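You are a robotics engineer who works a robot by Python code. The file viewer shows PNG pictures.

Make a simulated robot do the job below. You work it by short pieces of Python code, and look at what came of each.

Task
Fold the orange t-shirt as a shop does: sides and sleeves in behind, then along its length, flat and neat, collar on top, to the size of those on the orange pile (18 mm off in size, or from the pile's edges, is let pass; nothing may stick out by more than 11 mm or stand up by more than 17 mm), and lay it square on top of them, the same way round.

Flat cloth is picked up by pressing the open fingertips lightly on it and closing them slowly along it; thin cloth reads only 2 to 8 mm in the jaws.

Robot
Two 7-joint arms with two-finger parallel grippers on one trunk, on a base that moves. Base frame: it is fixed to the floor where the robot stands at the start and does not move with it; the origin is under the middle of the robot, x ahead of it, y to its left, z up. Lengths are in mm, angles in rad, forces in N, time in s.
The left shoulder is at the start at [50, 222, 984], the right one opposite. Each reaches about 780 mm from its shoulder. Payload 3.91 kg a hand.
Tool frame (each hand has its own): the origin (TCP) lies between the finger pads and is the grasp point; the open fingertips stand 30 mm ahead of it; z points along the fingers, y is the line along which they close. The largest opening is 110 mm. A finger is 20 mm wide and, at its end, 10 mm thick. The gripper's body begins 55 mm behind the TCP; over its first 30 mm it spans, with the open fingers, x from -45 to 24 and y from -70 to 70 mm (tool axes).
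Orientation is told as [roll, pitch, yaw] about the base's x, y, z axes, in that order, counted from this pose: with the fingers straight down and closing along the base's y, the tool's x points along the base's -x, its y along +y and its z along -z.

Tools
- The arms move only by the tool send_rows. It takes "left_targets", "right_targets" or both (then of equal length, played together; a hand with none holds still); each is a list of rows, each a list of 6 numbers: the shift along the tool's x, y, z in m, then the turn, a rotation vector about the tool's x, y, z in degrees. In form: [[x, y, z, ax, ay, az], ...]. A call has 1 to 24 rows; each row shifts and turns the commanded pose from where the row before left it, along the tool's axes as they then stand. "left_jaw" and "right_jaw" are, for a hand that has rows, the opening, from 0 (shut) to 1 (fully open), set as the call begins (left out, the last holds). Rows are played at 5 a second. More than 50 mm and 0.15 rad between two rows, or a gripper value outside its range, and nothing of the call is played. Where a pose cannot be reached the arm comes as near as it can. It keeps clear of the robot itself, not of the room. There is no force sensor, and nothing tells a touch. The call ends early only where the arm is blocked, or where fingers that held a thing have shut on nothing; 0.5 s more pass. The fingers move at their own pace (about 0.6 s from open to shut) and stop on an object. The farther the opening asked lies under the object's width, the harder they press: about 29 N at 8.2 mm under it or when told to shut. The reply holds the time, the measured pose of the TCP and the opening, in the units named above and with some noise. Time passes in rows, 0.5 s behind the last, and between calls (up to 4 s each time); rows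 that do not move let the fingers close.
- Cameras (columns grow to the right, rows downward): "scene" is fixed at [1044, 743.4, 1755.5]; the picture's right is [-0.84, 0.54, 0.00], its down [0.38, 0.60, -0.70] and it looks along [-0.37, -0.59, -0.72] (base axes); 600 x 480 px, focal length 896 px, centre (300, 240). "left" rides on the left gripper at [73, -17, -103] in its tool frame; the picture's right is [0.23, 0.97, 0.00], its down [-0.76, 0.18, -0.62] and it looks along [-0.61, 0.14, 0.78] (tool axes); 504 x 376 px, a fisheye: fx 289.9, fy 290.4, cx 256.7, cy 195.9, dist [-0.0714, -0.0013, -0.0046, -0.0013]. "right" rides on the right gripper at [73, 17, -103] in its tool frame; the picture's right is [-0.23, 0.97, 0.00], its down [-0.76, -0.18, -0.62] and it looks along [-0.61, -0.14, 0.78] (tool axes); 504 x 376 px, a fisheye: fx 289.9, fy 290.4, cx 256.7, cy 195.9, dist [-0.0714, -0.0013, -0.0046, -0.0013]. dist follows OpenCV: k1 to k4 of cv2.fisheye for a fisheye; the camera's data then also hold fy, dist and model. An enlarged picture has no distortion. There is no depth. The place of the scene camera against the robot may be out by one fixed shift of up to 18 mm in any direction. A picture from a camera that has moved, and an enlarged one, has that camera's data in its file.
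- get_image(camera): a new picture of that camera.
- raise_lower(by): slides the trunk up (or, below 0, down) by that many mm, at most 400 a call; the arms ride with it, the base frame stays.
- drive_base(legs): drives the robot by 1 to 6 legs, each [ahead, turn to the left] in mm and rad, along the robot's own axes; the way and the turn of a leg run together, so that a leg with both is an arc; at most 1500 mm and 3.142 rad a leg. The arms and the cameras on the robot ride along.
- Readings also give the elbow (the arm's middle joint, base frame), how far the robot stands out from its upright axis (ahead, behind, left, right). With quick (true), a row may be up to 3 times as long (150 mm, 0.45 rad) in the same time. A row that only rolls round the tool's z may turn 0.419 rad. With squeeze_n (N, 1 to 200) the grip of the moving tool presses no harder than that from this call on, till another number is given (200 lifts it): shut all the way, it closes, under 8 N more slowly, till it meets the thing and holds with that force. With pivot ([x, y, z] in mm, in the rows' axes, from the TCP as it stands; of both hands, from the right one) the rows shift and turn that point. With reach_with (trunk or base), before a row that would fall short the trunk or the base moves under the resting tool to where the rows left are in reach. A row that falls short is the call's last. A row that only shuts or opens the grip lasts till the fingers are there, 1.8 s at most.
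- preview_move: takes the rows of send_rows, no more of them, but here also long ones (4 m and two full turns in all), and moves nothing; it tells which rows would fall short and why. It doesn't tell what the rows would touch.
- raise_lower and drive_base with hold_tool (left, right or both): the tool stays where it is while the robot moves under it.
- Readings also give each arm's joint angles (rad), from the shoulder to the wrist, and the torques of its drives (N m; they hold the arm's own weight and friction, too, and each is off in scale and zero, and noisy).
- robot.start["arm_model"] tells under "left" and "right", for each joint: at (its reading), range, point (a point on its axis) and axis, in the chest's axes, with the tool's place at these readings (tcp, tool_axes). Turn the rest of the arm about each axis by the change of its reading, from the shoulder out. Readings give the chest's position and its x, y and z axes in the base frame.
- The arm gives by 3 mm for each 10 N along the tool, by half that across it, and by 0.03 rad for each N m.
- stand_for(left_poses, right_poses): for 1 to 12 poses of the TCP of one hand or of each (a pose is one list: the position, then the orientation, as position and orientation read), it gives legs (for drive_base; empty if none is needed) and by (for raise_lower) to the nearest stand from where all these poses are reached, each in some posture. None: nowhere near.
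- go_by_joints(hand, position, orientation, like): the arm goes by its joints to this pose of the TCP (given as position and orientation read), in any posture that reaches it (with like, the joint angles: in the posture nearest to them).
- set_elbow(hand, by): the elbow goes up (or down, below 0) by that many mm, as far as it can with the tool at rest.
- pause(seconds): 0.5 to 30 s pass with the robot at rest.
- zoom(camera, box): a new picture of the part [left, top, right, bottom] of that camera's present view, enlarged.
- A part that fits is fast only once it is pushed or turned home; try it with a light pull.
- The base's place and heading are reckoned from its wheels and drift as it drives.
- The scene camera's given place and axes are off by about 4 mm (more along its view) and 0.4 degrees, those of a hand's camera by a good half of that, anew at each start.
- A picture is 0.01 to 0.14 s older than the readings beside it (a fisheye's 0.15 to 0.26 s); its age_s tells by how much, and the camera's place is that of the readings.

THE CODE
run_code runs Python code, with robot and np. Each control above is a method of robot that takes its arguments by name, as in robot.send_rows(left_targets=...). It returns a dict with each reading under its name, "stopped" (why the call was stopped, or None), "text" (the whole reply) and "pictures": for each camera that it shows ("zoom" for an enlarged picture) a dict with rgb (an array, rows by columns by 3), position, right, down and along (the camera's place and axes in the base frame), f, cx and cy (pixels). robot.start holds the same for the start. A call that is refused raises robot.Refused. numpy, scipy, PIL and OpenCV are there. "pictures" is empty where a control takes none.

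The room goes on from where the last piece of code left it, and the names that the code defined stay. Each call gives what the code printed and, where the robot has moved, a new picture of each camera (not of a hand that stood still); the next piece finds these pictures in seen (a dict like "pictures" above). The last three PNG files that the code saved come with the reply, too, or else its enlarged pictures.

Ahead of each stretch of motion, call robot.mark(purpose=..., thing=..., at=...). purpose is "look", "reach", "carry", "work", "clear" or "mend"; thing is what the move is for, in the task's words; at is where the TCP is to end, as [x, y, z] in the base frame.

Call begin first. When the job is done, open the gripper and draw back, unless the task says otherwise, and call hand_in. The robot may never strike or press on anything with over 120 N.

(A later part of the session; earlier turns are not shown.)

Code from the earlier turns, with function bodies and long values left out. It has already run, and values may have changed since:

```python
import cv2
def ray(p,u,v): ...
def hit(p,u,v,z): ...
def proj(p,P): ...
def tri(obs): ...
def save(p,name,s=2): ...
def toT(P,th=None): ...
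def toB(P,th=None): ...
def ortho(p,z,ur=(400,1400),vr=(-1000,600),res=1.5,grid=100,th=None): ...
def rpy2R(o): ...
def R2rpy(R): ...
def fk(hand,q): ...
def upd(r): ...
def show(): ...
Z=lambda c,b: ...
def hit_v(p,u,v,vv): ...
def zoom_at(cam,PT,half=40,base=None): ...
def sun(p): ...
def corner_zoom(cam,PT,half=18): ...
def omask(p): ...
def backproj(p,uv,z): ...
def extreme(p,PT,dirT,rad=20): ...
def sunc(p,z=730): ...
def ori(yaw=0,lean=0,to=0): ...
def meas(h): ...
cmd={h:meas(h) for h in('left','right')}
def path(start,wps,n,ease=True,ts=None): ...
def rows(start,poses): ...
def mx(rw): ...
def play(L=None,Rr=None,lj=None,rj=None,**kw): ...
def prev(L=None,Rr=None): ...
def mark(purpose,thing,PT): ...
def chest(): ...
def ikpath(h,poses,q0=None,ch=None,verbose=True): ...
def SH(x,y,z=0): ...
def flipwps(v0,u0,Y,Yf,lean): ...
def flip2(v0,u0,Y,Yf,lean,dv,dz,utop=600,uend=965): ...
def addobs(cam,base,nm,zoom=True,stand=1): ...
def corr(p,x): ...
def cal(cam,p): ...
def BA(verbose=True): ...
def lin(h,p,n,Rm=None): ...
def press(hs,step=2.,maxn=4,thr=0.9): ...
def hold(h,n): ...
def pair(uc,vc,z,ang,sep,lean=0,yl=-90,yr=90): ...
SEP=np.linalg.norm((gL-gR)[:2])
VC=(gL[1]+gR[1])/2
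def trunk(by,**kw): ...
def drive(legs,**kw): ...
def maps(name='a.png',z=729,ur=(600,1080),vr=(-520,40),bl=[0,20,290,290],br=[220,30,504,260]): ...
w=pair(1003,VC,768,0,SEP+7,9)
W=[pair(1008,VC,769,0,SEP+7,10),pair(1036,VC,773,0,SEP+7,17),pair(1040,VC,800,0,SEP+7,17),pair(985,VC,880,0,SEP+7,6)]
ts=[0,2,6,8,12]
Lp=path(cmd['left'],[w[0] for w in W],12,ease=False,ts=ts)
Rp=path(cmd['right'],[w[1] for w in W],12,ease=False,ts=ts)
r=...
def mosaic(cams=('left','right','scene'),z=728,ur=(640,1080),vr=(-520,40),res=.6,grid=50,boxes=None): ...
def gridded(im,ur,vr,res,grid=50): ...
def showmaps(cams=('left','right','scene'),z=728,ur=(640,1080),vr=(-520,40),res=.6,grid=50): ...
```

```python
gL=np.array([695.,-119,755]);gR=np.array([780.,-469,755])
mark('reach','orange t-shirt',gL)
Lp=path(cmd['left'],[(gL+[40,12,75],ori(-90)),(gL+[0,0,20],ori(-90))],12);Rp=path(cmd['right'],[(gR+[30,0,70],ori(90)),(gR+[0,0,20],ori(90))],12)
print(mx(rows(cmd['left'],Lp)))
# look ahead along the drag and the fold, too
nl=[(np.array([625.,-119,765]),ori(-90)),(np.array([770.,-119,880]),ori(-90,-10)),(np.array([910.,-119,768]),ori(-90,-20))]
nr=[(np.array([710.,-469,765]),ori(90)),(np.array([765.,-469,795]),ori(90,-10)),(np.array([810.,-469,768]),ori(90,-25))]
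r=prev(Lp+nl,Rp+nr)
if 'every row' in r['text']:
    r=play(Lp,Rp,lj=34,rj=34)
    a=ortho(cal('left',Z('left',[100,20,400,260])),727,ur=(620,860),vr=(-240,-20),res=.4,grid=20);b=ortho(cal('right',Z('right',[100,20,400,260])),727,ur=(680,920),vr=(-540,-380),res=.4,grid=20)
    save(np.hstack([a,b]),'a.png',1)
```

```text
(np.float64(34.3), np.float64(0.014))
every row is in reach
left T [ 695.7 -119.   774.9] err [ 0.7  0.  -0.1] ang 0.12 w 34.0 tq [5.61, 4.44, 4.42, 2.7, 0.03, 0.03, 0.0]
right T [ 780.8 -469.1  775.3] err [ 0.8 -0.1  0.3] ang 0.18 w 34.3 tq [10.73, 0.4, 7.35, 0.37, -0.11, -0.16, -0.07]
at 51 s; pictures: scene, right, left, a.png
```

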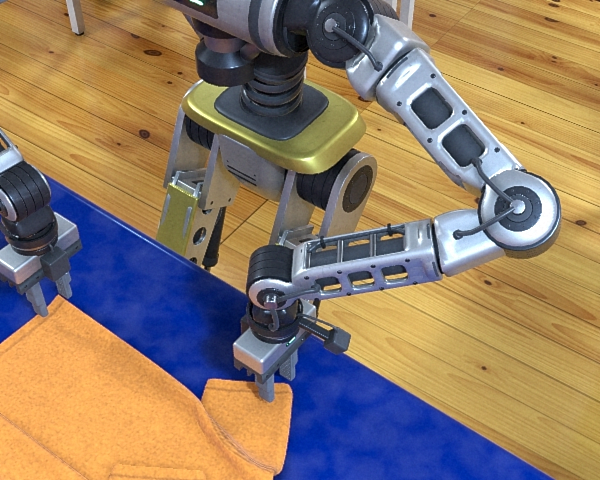

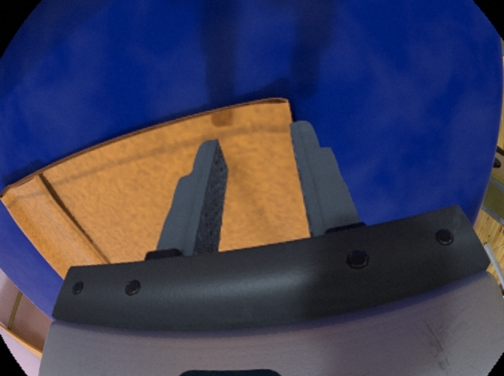

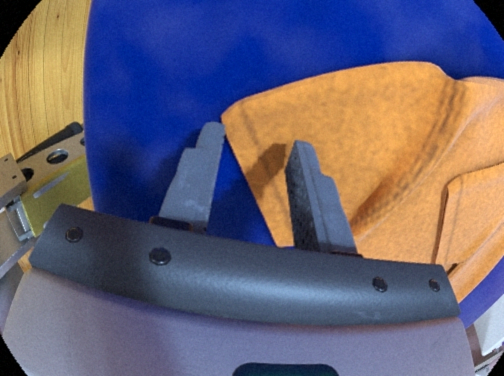

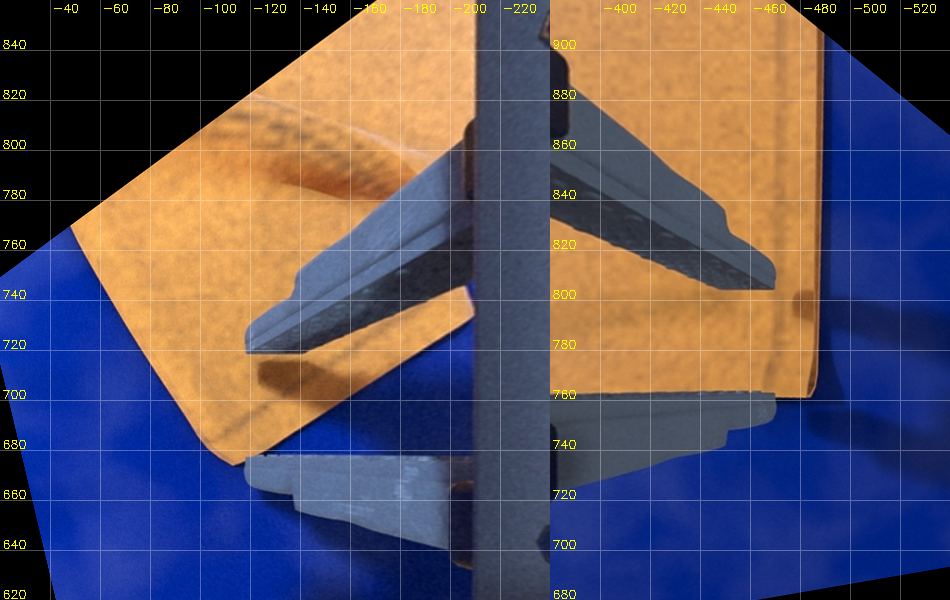

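```python
gL=np.array([697.5,-114.5,752.8]);gR=np.array([782.5,-470,752.8])
Lp=path(cmd['left'],[(gL+[0,0,7],ori(-90)),(gL,ori(-90))],5,ts=[0,1,2]);Rp=path(cmd['right'],[(gR+[0,0,7],ori(90)),(gR,ori(90))],5,ts=[0,1,2])
r=play(Lp,Rp)
if all(0.7<meas(h)[0][2]-cmd[h][0][2]<4 for h in cmd):
    mark('work','orange t-shirt',gL)
    r=play(hold('left',2),hold('right',2),lj=0,rj=0,squeeze_n=7)
save(Z('left',[170,70,370,220]),'a.png',1.6);save(Z('right',[170,70,370,220]),'b.png',1.6)
```

```text
left T [ 698.8 -114.6  754.5] err [ 1.3 -0.1  1.7] ang 0.12 w 34.0 tq [5.77, 5.17, 4.11, 2.79, 0.08, 0.03, 0.07]
right T [ 783.5 -470.   754.7] err [1.  0.  1.9] ang 0.31 w 34.3 tq [9.15, -0.88, 5.67, 0.08, -0.14, 0.17, -0.01]
left T [ 698.8 -114.4  754.6] err [1.3 0.1 1.8] ang 0.5 w 2.3 tq [5.45, 5.74, 3.93, 2.1, 0.01, -0.14, -0.01]
right T [ 783.6 -469.5  755. ] err [1.1 0.5 2.2] ang 0.46 w 5.0 tq [8.87, 0.49, 5.21, 0.32, 0.07, -0.09, -0.02]
at 55 s; pictures: scene, right, left, a.png, b.png
```

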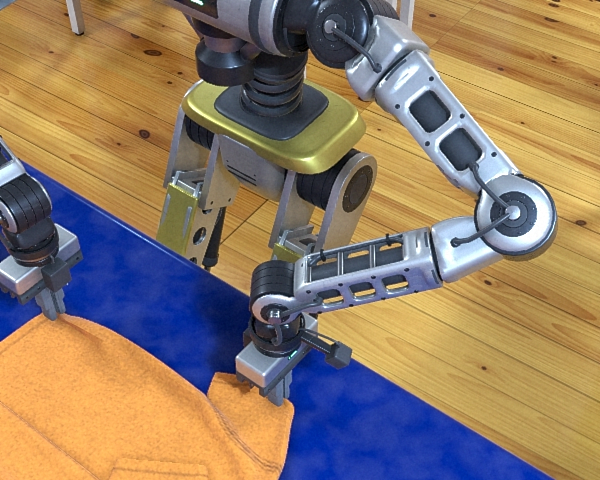

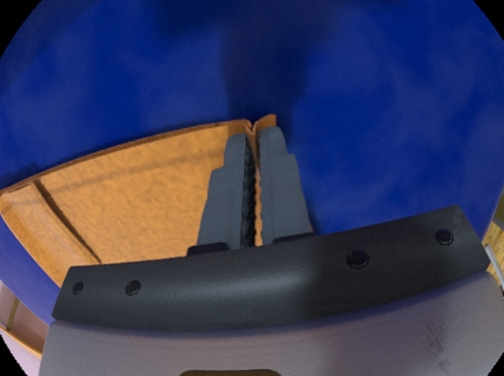

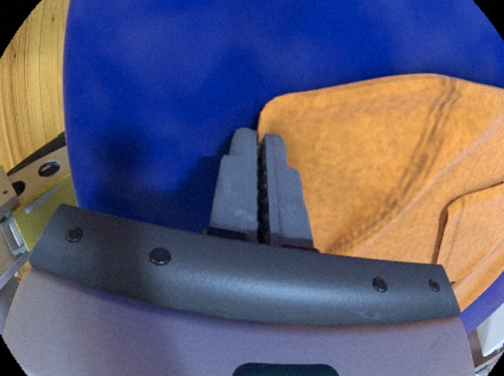

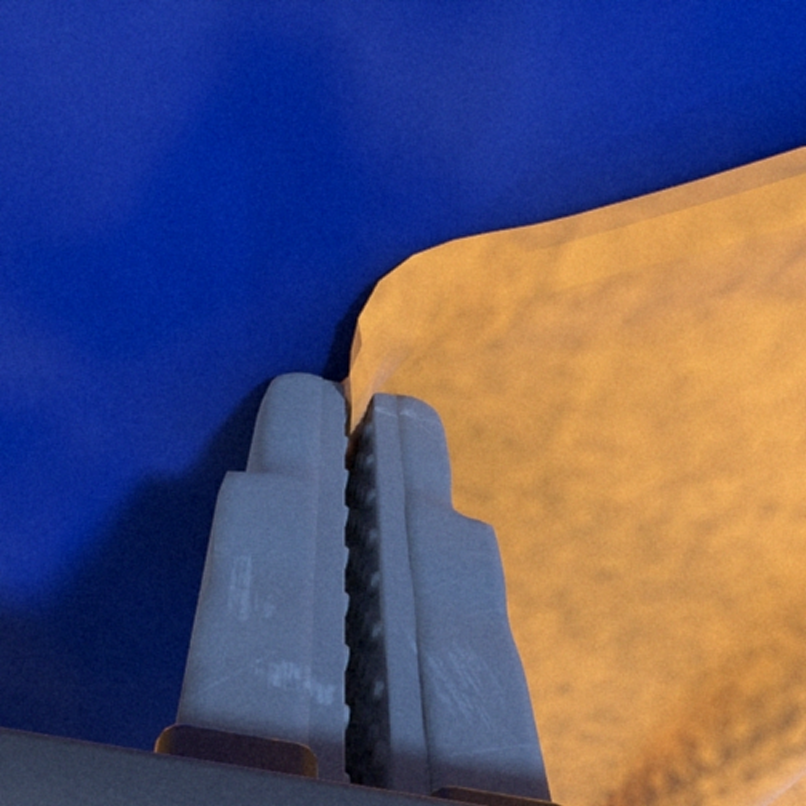

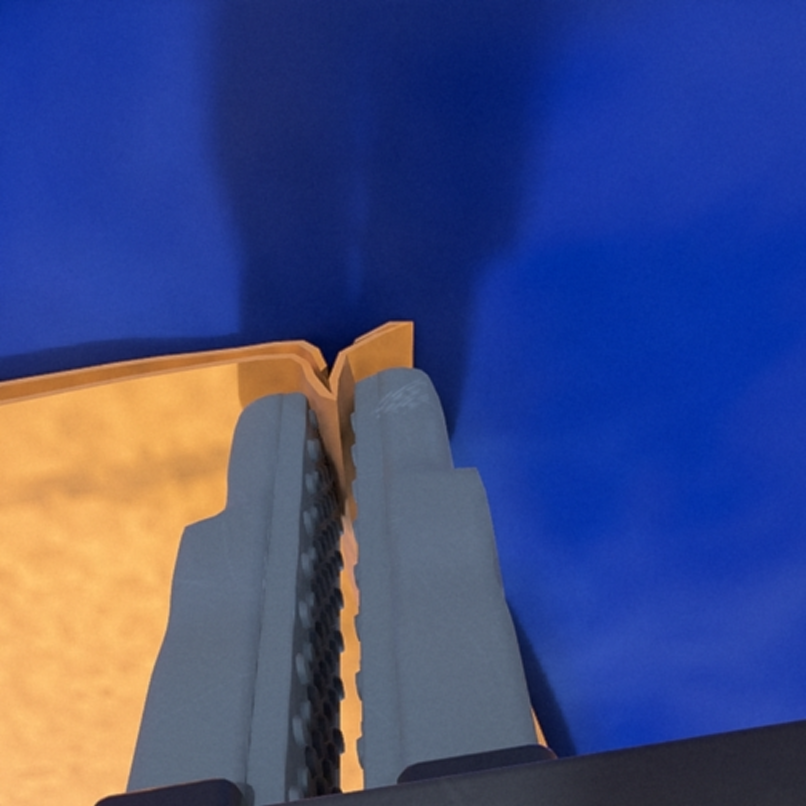

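```python
eL=np.array([617.5,-114.5,766]);eR=np.array([707.5,-470,766])
Lp=hold('left',1)+path(cmd['left'],[(gL+[-6,0,11],ori(-90)),(eL,ori(-90,-8))],9,ts=[0,2,9]);Rp=hold('right',1)+path(cmd['right'],[(gR+[-6,0,11],ori(90)),(eR,ori(90,-8))],9,ts=[0,2,9])
r=prev(Lp,Rp)
if 'every row' in r['text']:
    mark('work','orange t-shirt',eL);r=play(Lp,Rp,lj=0,rj=0,squeeze_n=25)
    ms=showmaps(ur=(560,1000))
```

```text
every row is in reach
left T [ 618.2 -114.3  767. ] err [0.7 0.2 1. ] ang 0.23 w 2.3 tq [4.9, 5.9, 3.88, 3.12, 0.27, -0.23, -0.03]
right T [ 708.4 -470.3  765.6] err [ 0.9 -0.3 -0.4] ang 0.34 w 3.3 tq [9.4, -0.75, 7.04, 0.94, 0.36, -0.16, -0.08]
at 57 s; pictures: scene, right, left, m_left.png, m_right.png, m_scene.png
```

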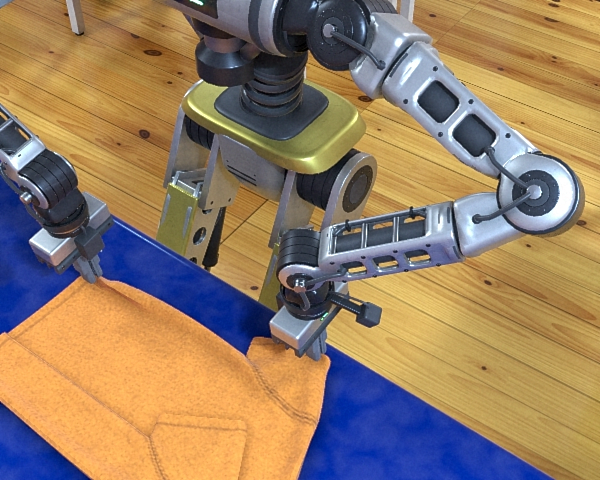

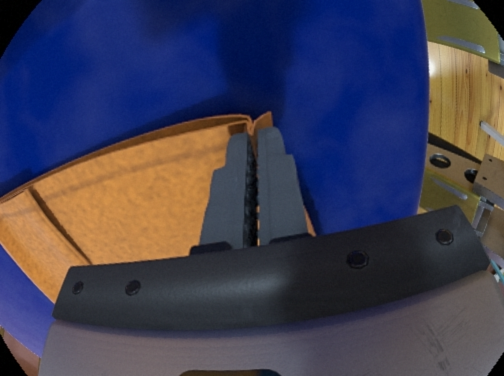

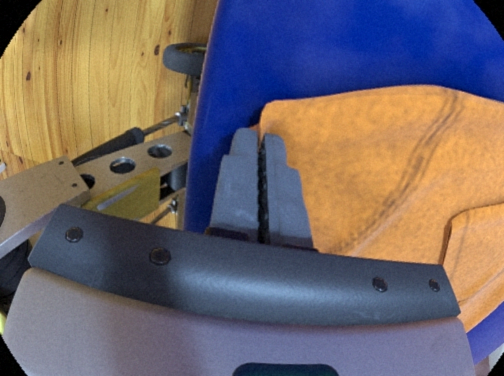

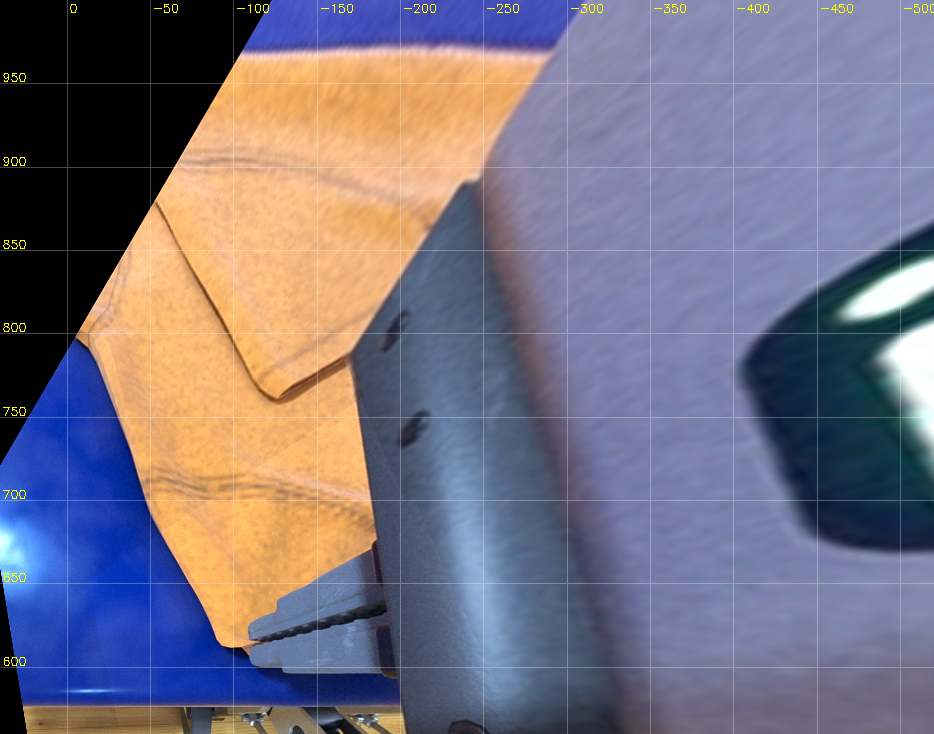

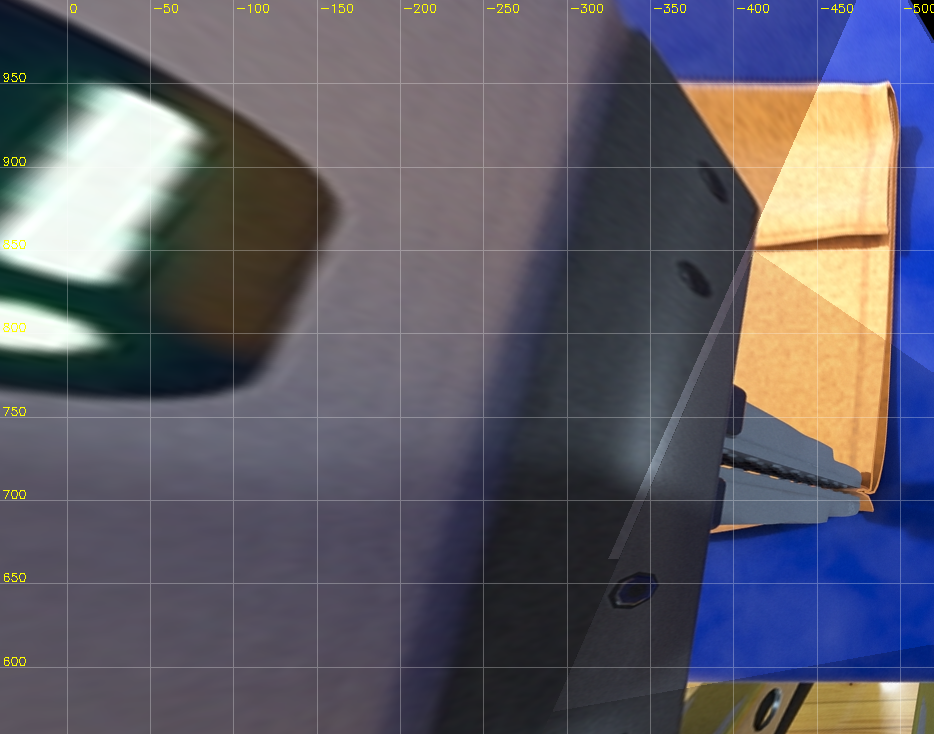

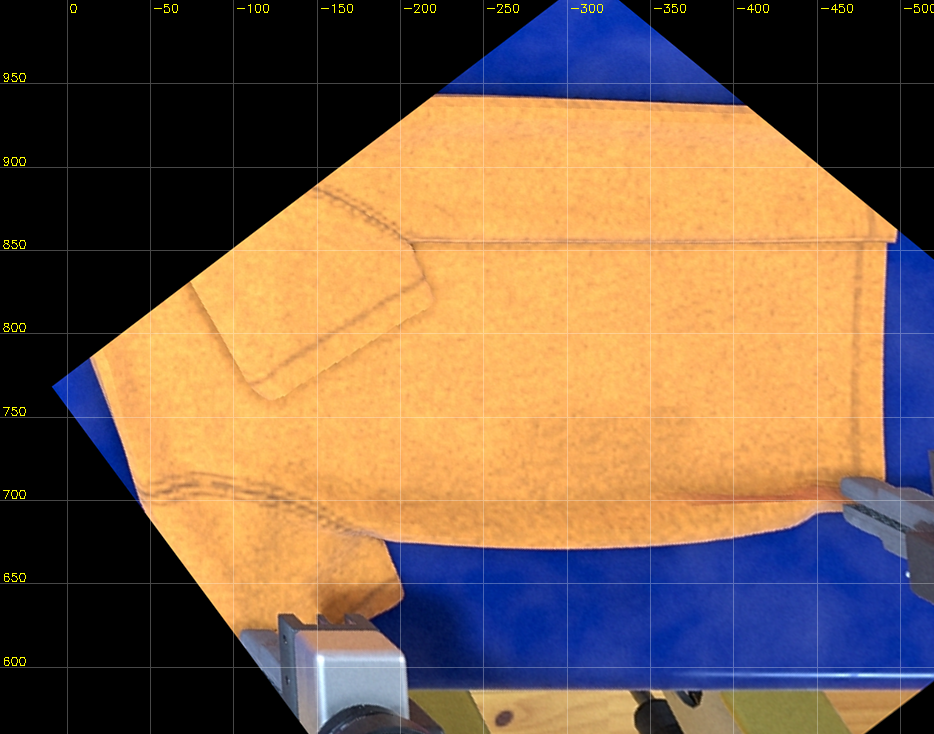

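```python
def tip_pose(tip,Rm): return (np.array(tip,float)-30*Rm[:,2],Rm)
def tip(h): return cmd[h][0]+30*cmd[h][1][:,2]
def arc(h,end,H,n,yaw,l0,l1):
    t0=tip(h);out=[]
    for s in np.arange(1,n+1)/n:
        s=0.5*s+0.5*(1-np.cos(np.pi*s))/2;a=np.pi*s;k=(1-np.cos(a))/2
        p=t0+(np.array(end)-t0)*k+[0,0,H*np.sin(a)]
        out.append(tip_pose(p,ori(yaw,l0+(l1-l0)*s)))
    return out
Lp=arc('left',[881,-123,744],112,20,-90,-8,-25);Rp=arc('right',[775,-472,741],34,20,90,-8,-25)
print(mx(rows(cmd['left'],Lp)),[round(np.linalg.norm(a[0]-b[0])) for a,b in zip(Lp,Rp)],np.linalg.norm(cmd['left'][0]-cmd['right'][0]))
r=prev(Lp,Rp)
if 'every row' in r['text']:
    mark('work','orange t-shirt',Lp[-1][0]);r=play(Lp,Rp)
    save(Z('left',[60,20,440,290]),'a.png',2);save(Z('right',[60,20,440,290]),'b.png',2)
    save(gridded(mosaic(['scene'],730,(660,1000))[0],(660,1000),(-520,40),.6),'c.png',1)
```

```text
(np.float64(27.5), np.float64(0.019)) [367, 367, 366, 366, 365, 364, 363, 362, 362, 361, 361, 362, 362, 363, 364, 364, 365, 365, 365, 365] 366.7154891738281
every row is in reach
left T [ 893.7 -123.   771.1] err [ 0.   0.  -0.1] ang 0.33 w 2.3 tq [14.37, 1.93, 3.68, 1.73, 0.14, -0.38, 0.04]
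right T [ 788.2 -471.8  768.2] err [0.5 0.2 0. ] ang 0.33 w 3.3 tq [12.2, 0.03, 6.83, 0.55, 0.38, -0.3, 0.0]
at 62 s; pictures: scene, right, left, a.png, b.png, c.png
```

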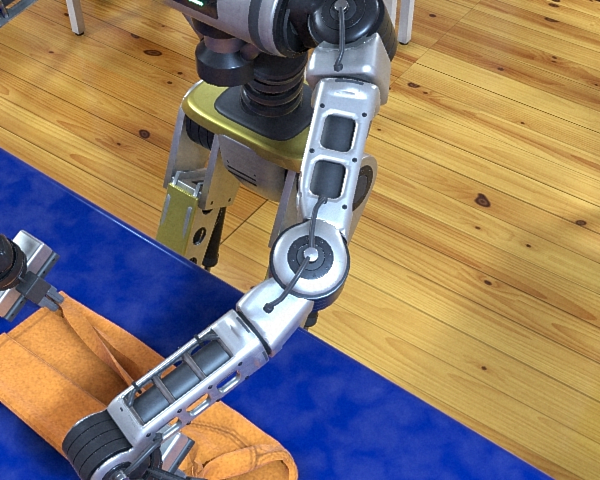

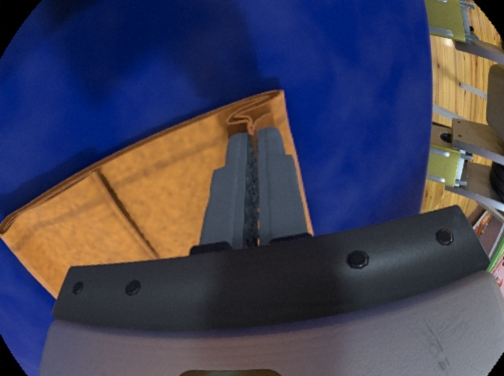

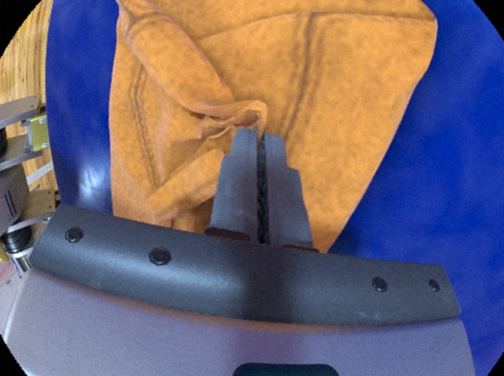

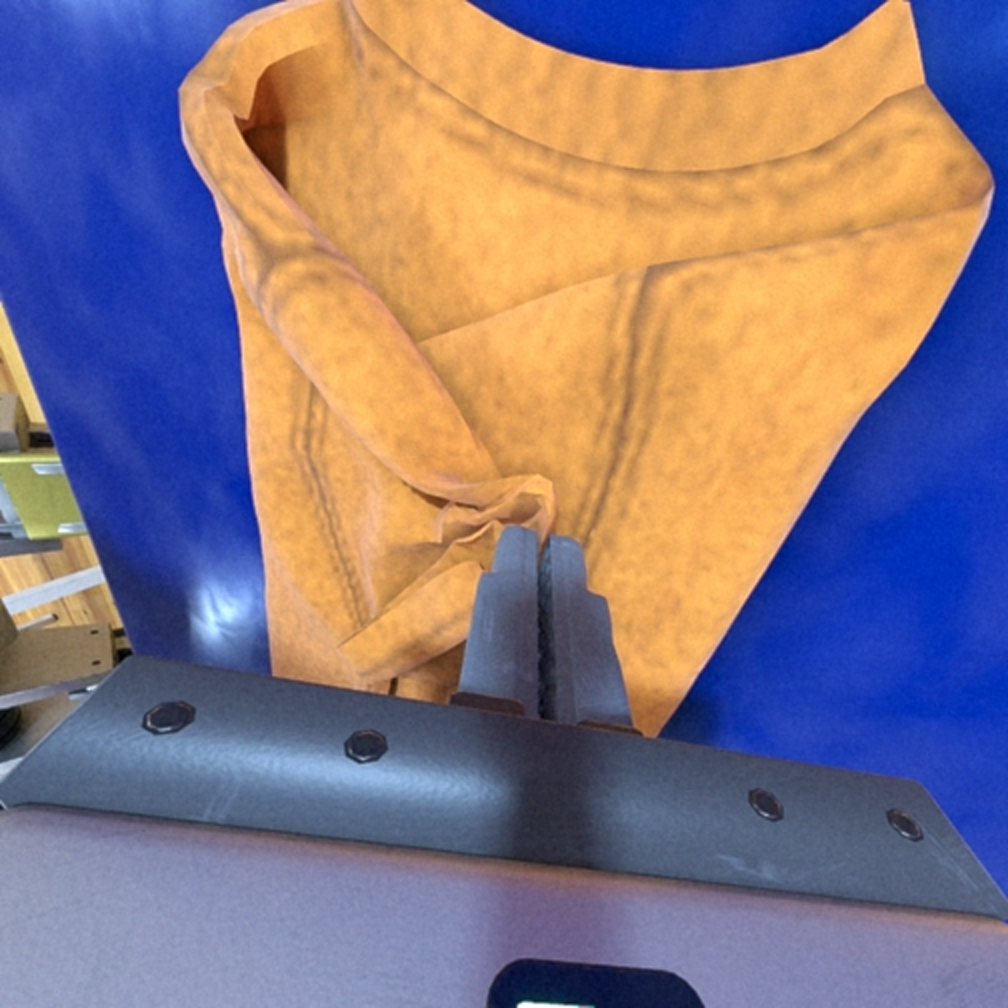

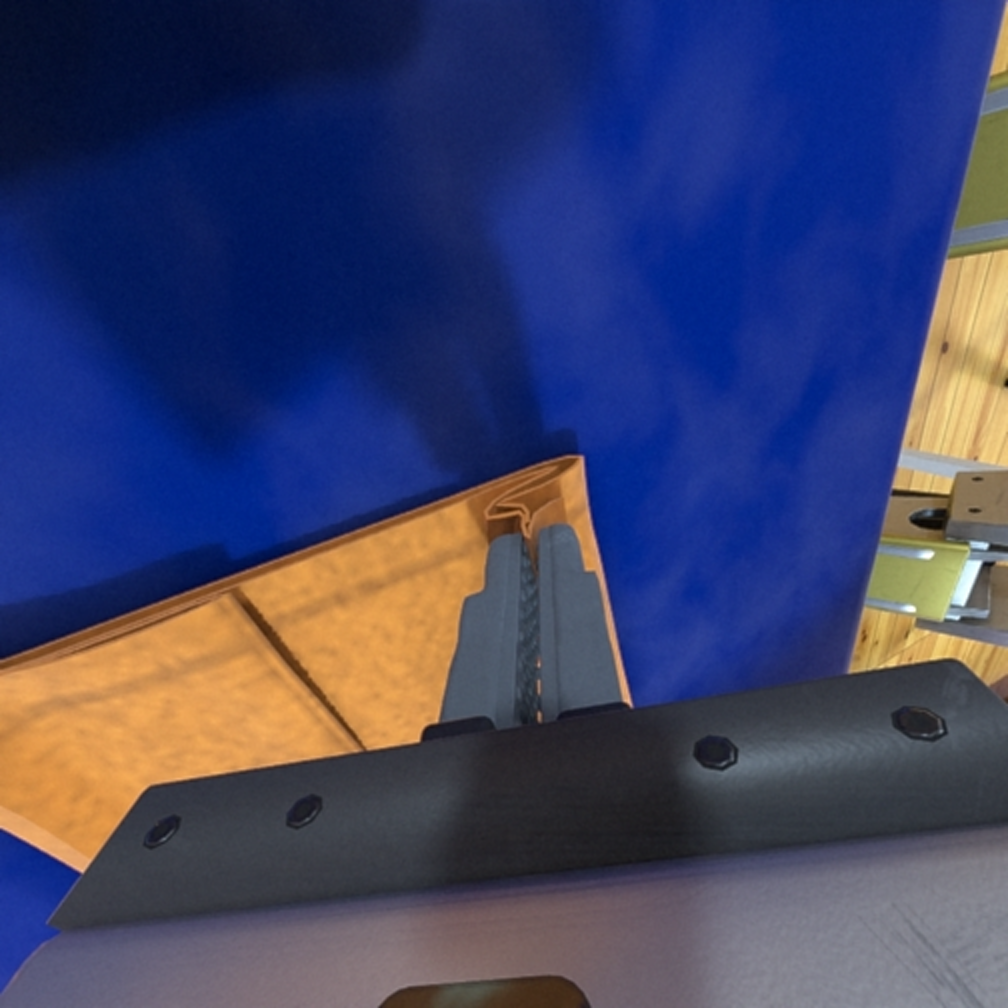

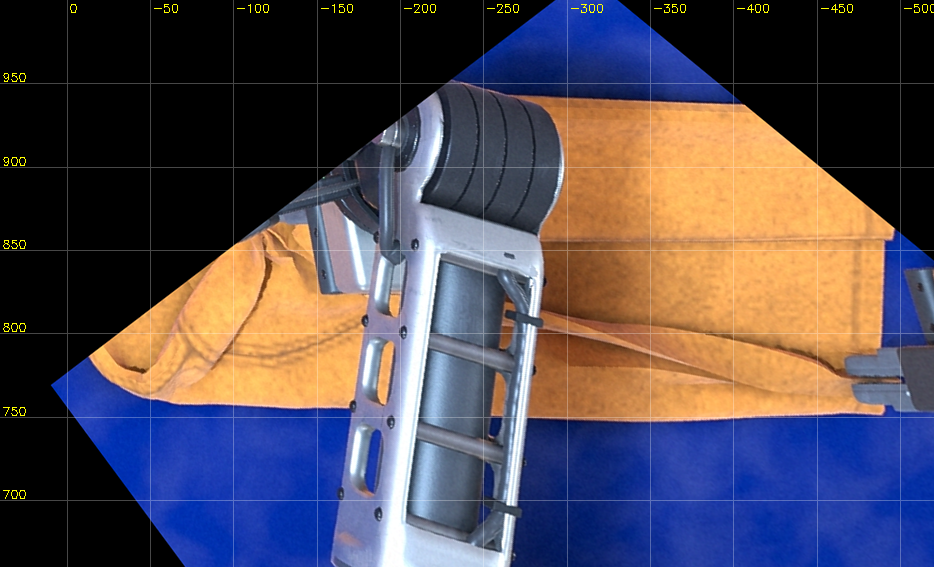

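```python
wl=[tip_pose([886,-123,747],ori(-90,-12)),tip_pose([896,-123,745],ori(-90,3)),tip_pose([936,-124,745],ori(-90,8)),tip_pose([940,-120,775],ori(-90,8)),(np.array([905.,-90,890]),ori(-90,0))]
wr=[tip_pose([780,-472,744],ori(90,-12)),tip_pose([790,-472,740],ori(90,3)),tip_pose([828,-472,739],ori(90,8)),tip_pose([832,-472,770],ori(90,8)),(np.array([830.,-480,880]),ori(90,0))]
ts=[0,2,4,10,12,17]
Lp=path(cmd['left'],wl,17,ease=False,ts=ts);Rp=path(cmd['right'],wr,17,ease=False,ts=ts)
print(mx(rows(cmd['left'],Lp)))
r=prev(Lp,Rp)
if 'every row' in r['text']:
    mark('clear','orange t-shirt',wl[-1][0]);r=play(Lp,Rp,lj=24,rj=24)
    ms=showmaps(z=732,ur=(680,1000))
```

```text
(np.float64(22.8), np.float64(0.131))
every row is in reach
left T [905.2 -89.7 889.7] err [ 0.2  0.3 -0.3] ang 0.22 w 24.1 tq [12.39, 2.19, 6.05, 1.5, 0.02, -0.08, -0.05]
right T [ 831.4 -480.   880.6] err [1.4 0.  0.6] ang 0.18 w 24.4 tq [11.13, -0.36, 7.99, -0.78, -0.05, -0.03, -0.02]
at 66 s; pictures: scene, right, left, m_left.png, m_right.png, m_scene.png
```

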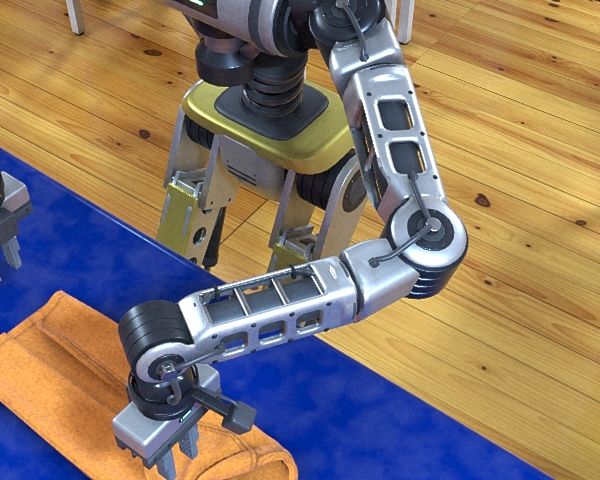

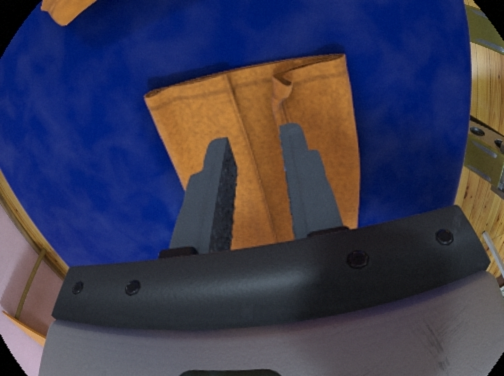

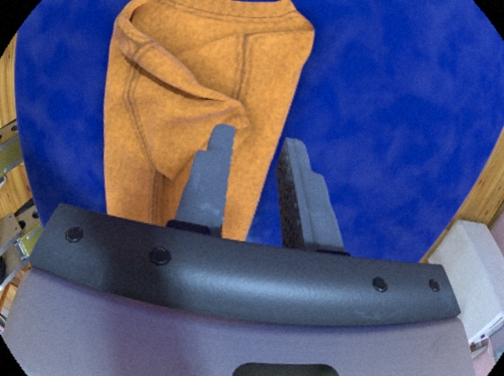

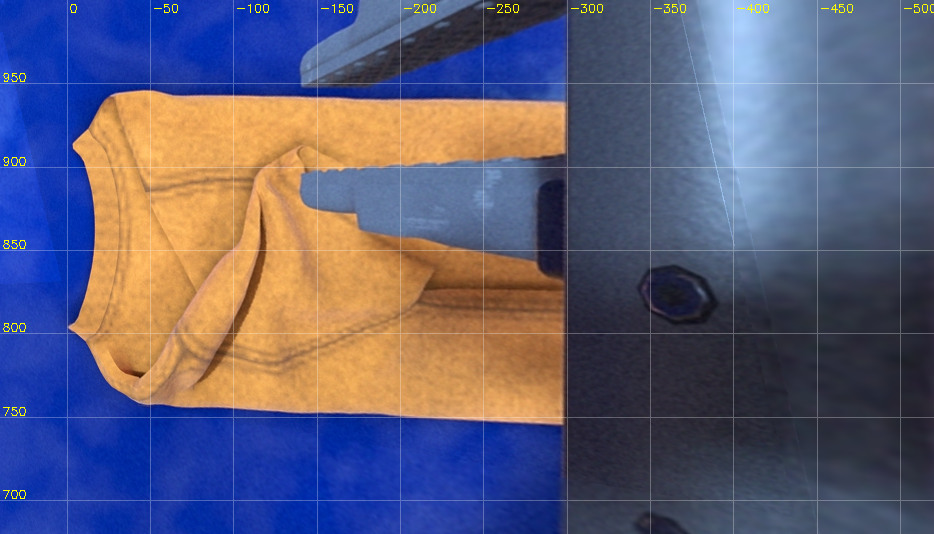

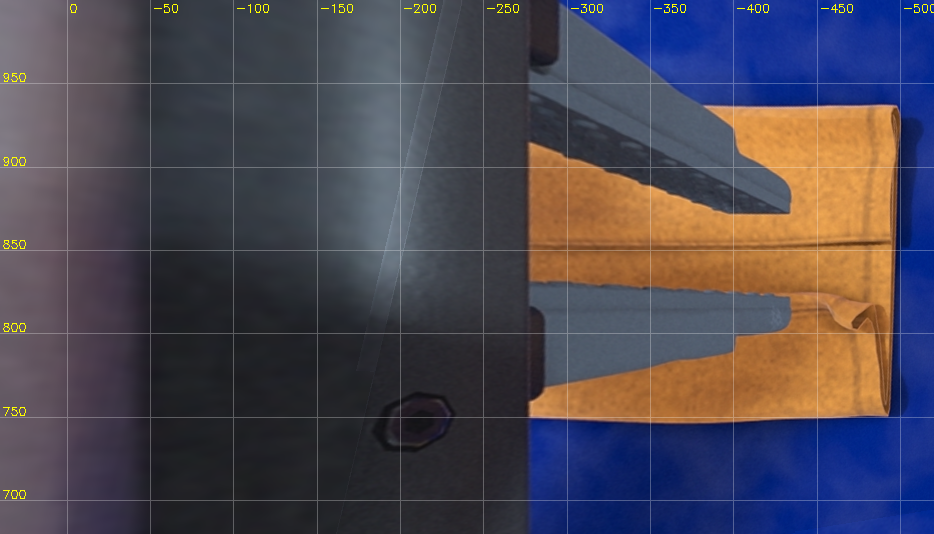

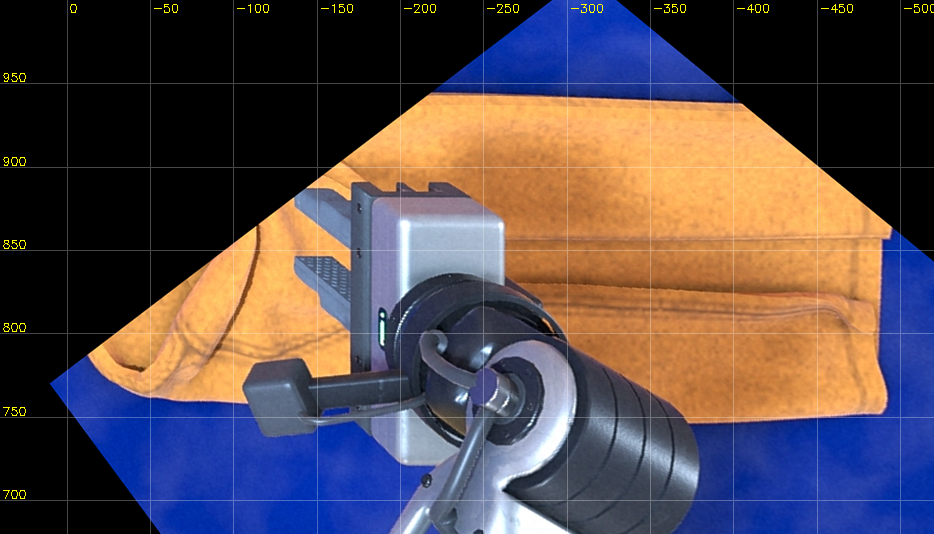

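```python
save(Z('left',[90,0,290,200]),'a.png',2);save(Z('right',[230,30,370,170]),'b.png',2);save(Z('scene',[190,400,320,480]),'c.png',1.8)
```

```text
at 66 s; pictures: a.png, b.png, c.png
```

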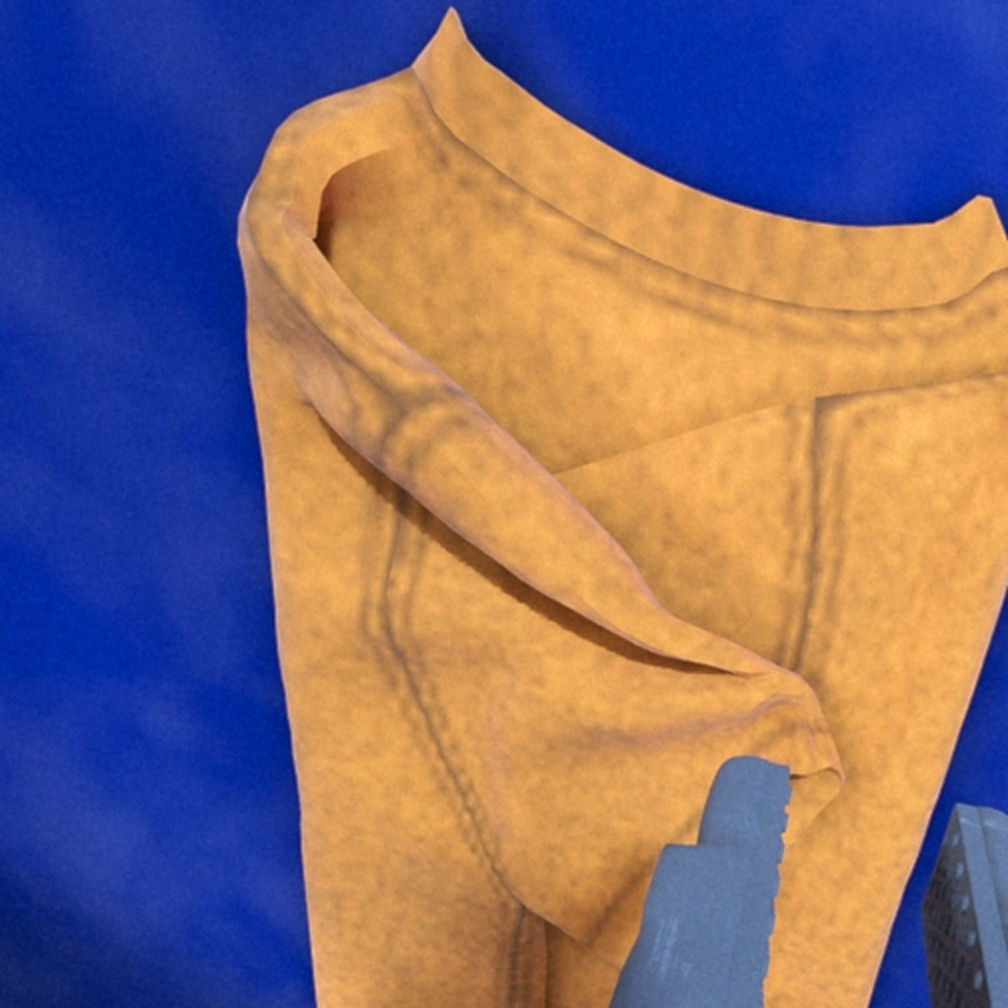

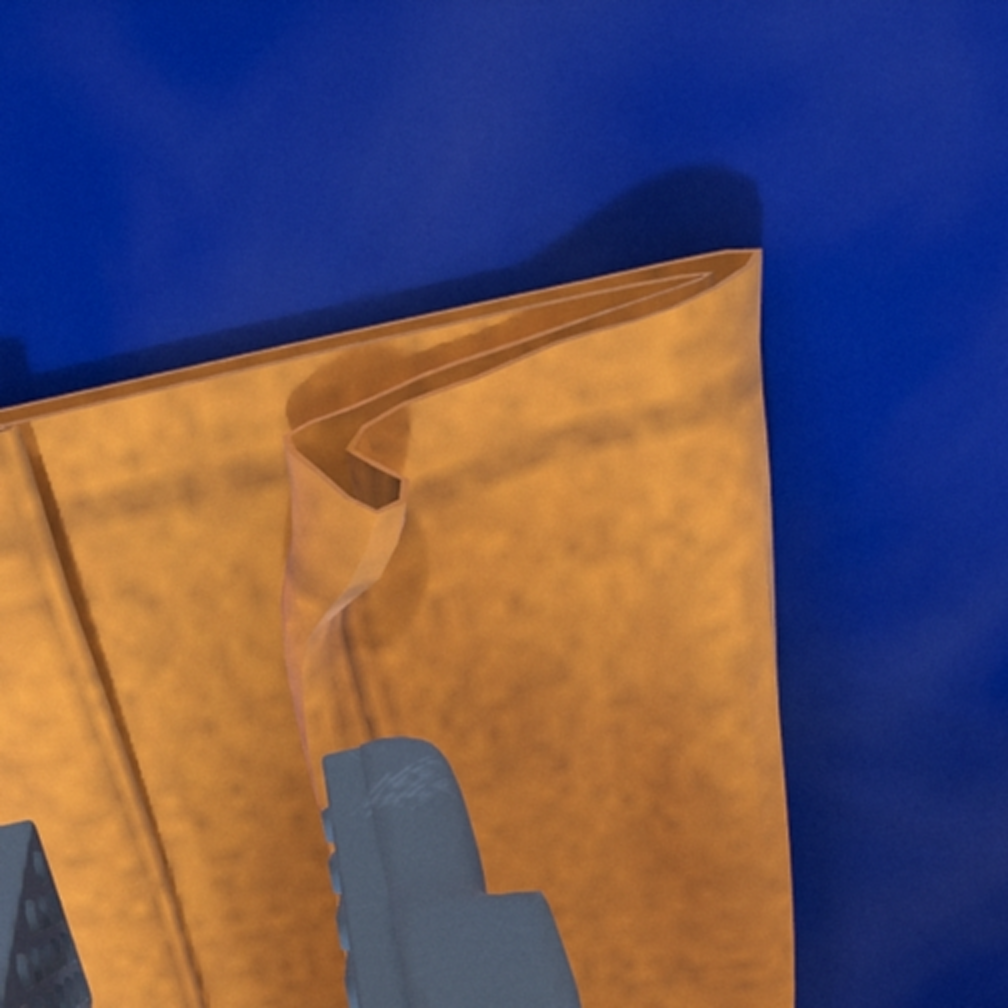

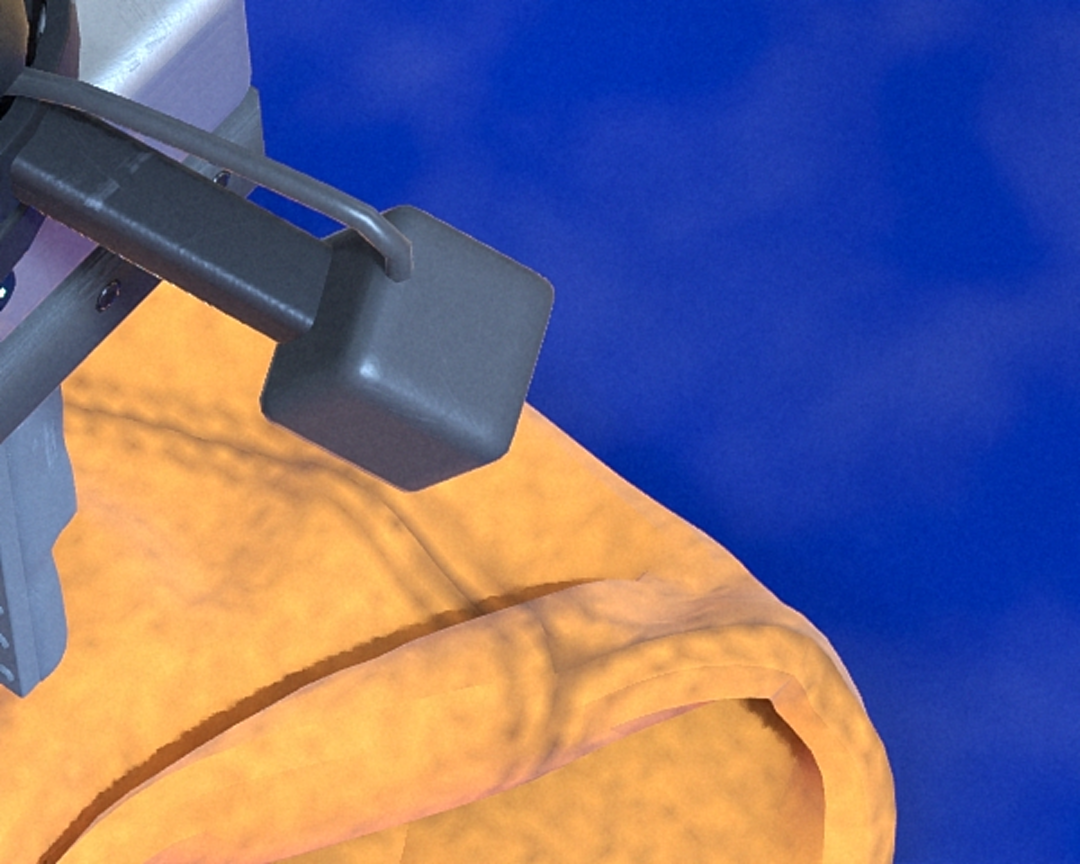

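```python
zl=cal('left',Z('left',[90,0,290,200]));zs=cal('scene',Z('scene',[190,400,320,480]))
for nm,a,b in [('junction',(410,405),(553,668)),('band edge at seam',(388,470),(500,618)),('armhole bend',(378,630),(345,468)),('crease end',(300,395),(640,580)),('inner corner',(315,238),(770,698))]:
    X,e=tri([(zl,a[0]/2,a[1]/2),(zs,b[0]/1.8,b[1]/1.8)]);print(nm,np.round(toT(X),1),e)
print(np.round(backproj(zl,np.array([(320,420),(388,472),(480,548),(600,622),(700,665),(440,378),(560,478),(665,610)])/2,746)))
zr=cal('right',Z('right',[230,30,370,170]))
print(np.round(backproj(zr,np.array([(402,485),(380,508),(290,432),(320,640)])/2,740)))
```

```text
junction [798.2 -68.  746.5] [array([2.1, 1.1]), array([ 2.8, -2.2])]
band edge at seam [786.3 -87.8 727.2] [array([5.2, 2.3]), array([ 6.8, -5.7])]
armhole bend [ 721.2 -186.8  589.8] [array([0.5, 0.5]), array([ 1.9, -0.5])]
crease end [768.2 -74.8 729. ] [array([6.1, 0.7]), array([ 4.9, -8.1])]
inner corner [776.4 -43.1 734.6] [array([3.1, 0.9]), array([ 2.7, -3.6])]
[[ 777.  -76.  746.]
 [ 791.  -83.  746.]
 [ 812.  -95.  746.]
 [ 841. -106.  746.]
 [ 868. -111.  746.]
 [ 804.  -61.  746.]
 [ 830.  -75.  746.]
 [ 857.  -99.  746.]]
[[ 803. -476.  740.]
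 [ 807. -473.  740.]
 [ 817. -486.  740.]
 [ 819. -456.  740.]]
at 66 s; pictures: 162_zoom.png, 163_zoom.png, 164_zoom.png
```

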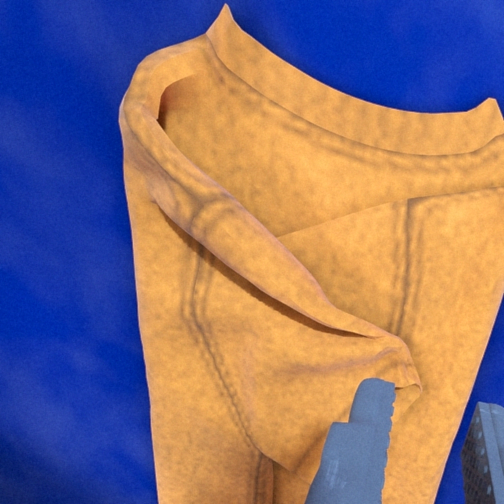

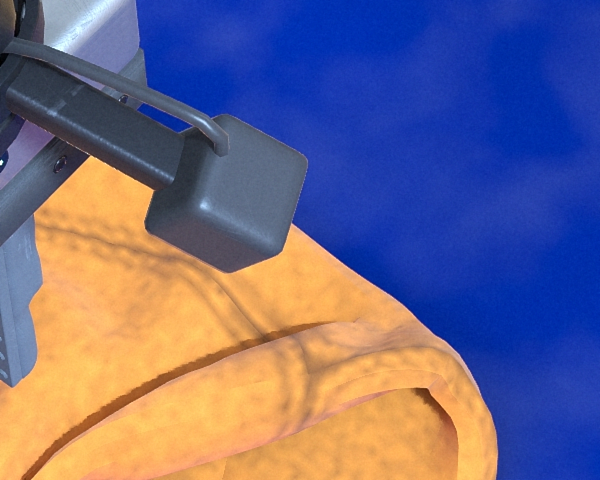

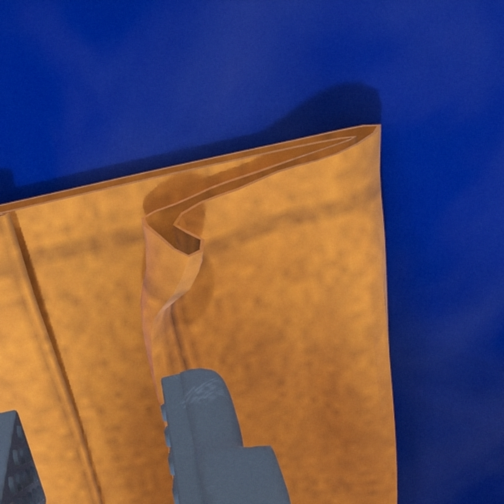

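```python
n=np.array([.47,.88,0]);e=np.array([810,-94,0.]);RL=ori(-118)
wl=[tip_pose(e-20*n+[0,0,775],RL),tip_pose(e-18*n+[0,0,735],RL),tip_pose(e+46*n+[0,0,735],RL),tip_pose(e+56*n+[0,0,760],RL),(np.array([850.,-70,880]),ori(-110))]
RR=ori(90,15)
wr=[tip_pose([808,-473,778],RR),tip_pose([810,-473,738],RR),tip_pose([858,-473,738],RR),tip_pose([864,-473,765],RR),(np.array([830.,-490,880]),ori(80))]
ts=[0,5,8,16,18,23]
Lp=path(cmd['left'],wl,23,ease=False,ts=ts);Rp=path(cmd['right'],wr,23,ease=False,ts=ts)
print(mx(rows(cmd['left'],Lp)),mx(rows(cmd['right'],Rp)))
r=prev(Lp,Rp)
if 'every row' in r['text']:
    mark('mend','orange t-shirt',wl[2][0]);r=play(Lp,Rp,lj=25,rj=44)
    ms=showmaps(z=732,ur=(680,1000))
```

```text
(np.float64(38.4), np.float64(0.098)) (np.float64(22.3), np.float64(0.063))
every row is in reach
left T [850.1 -69.7 880.7] err [0.1 0.3 0.7] ang 0.43 w 24.1 tq [9.87, 3.05, 6.7, 1.68, 0.1, 0.07, -0.02]
right T [ 831.2 -490.4  880.4] err [ 1.2 -0.4  0.4] ang 0.17 w 44.2 tq [10.95, -0.59, 7.74, -0.87, 0.08, -0.13, -0.08]
at 71 s; pictures: scene, right, left, m_left.png, m_right.png, m_scene.png
```

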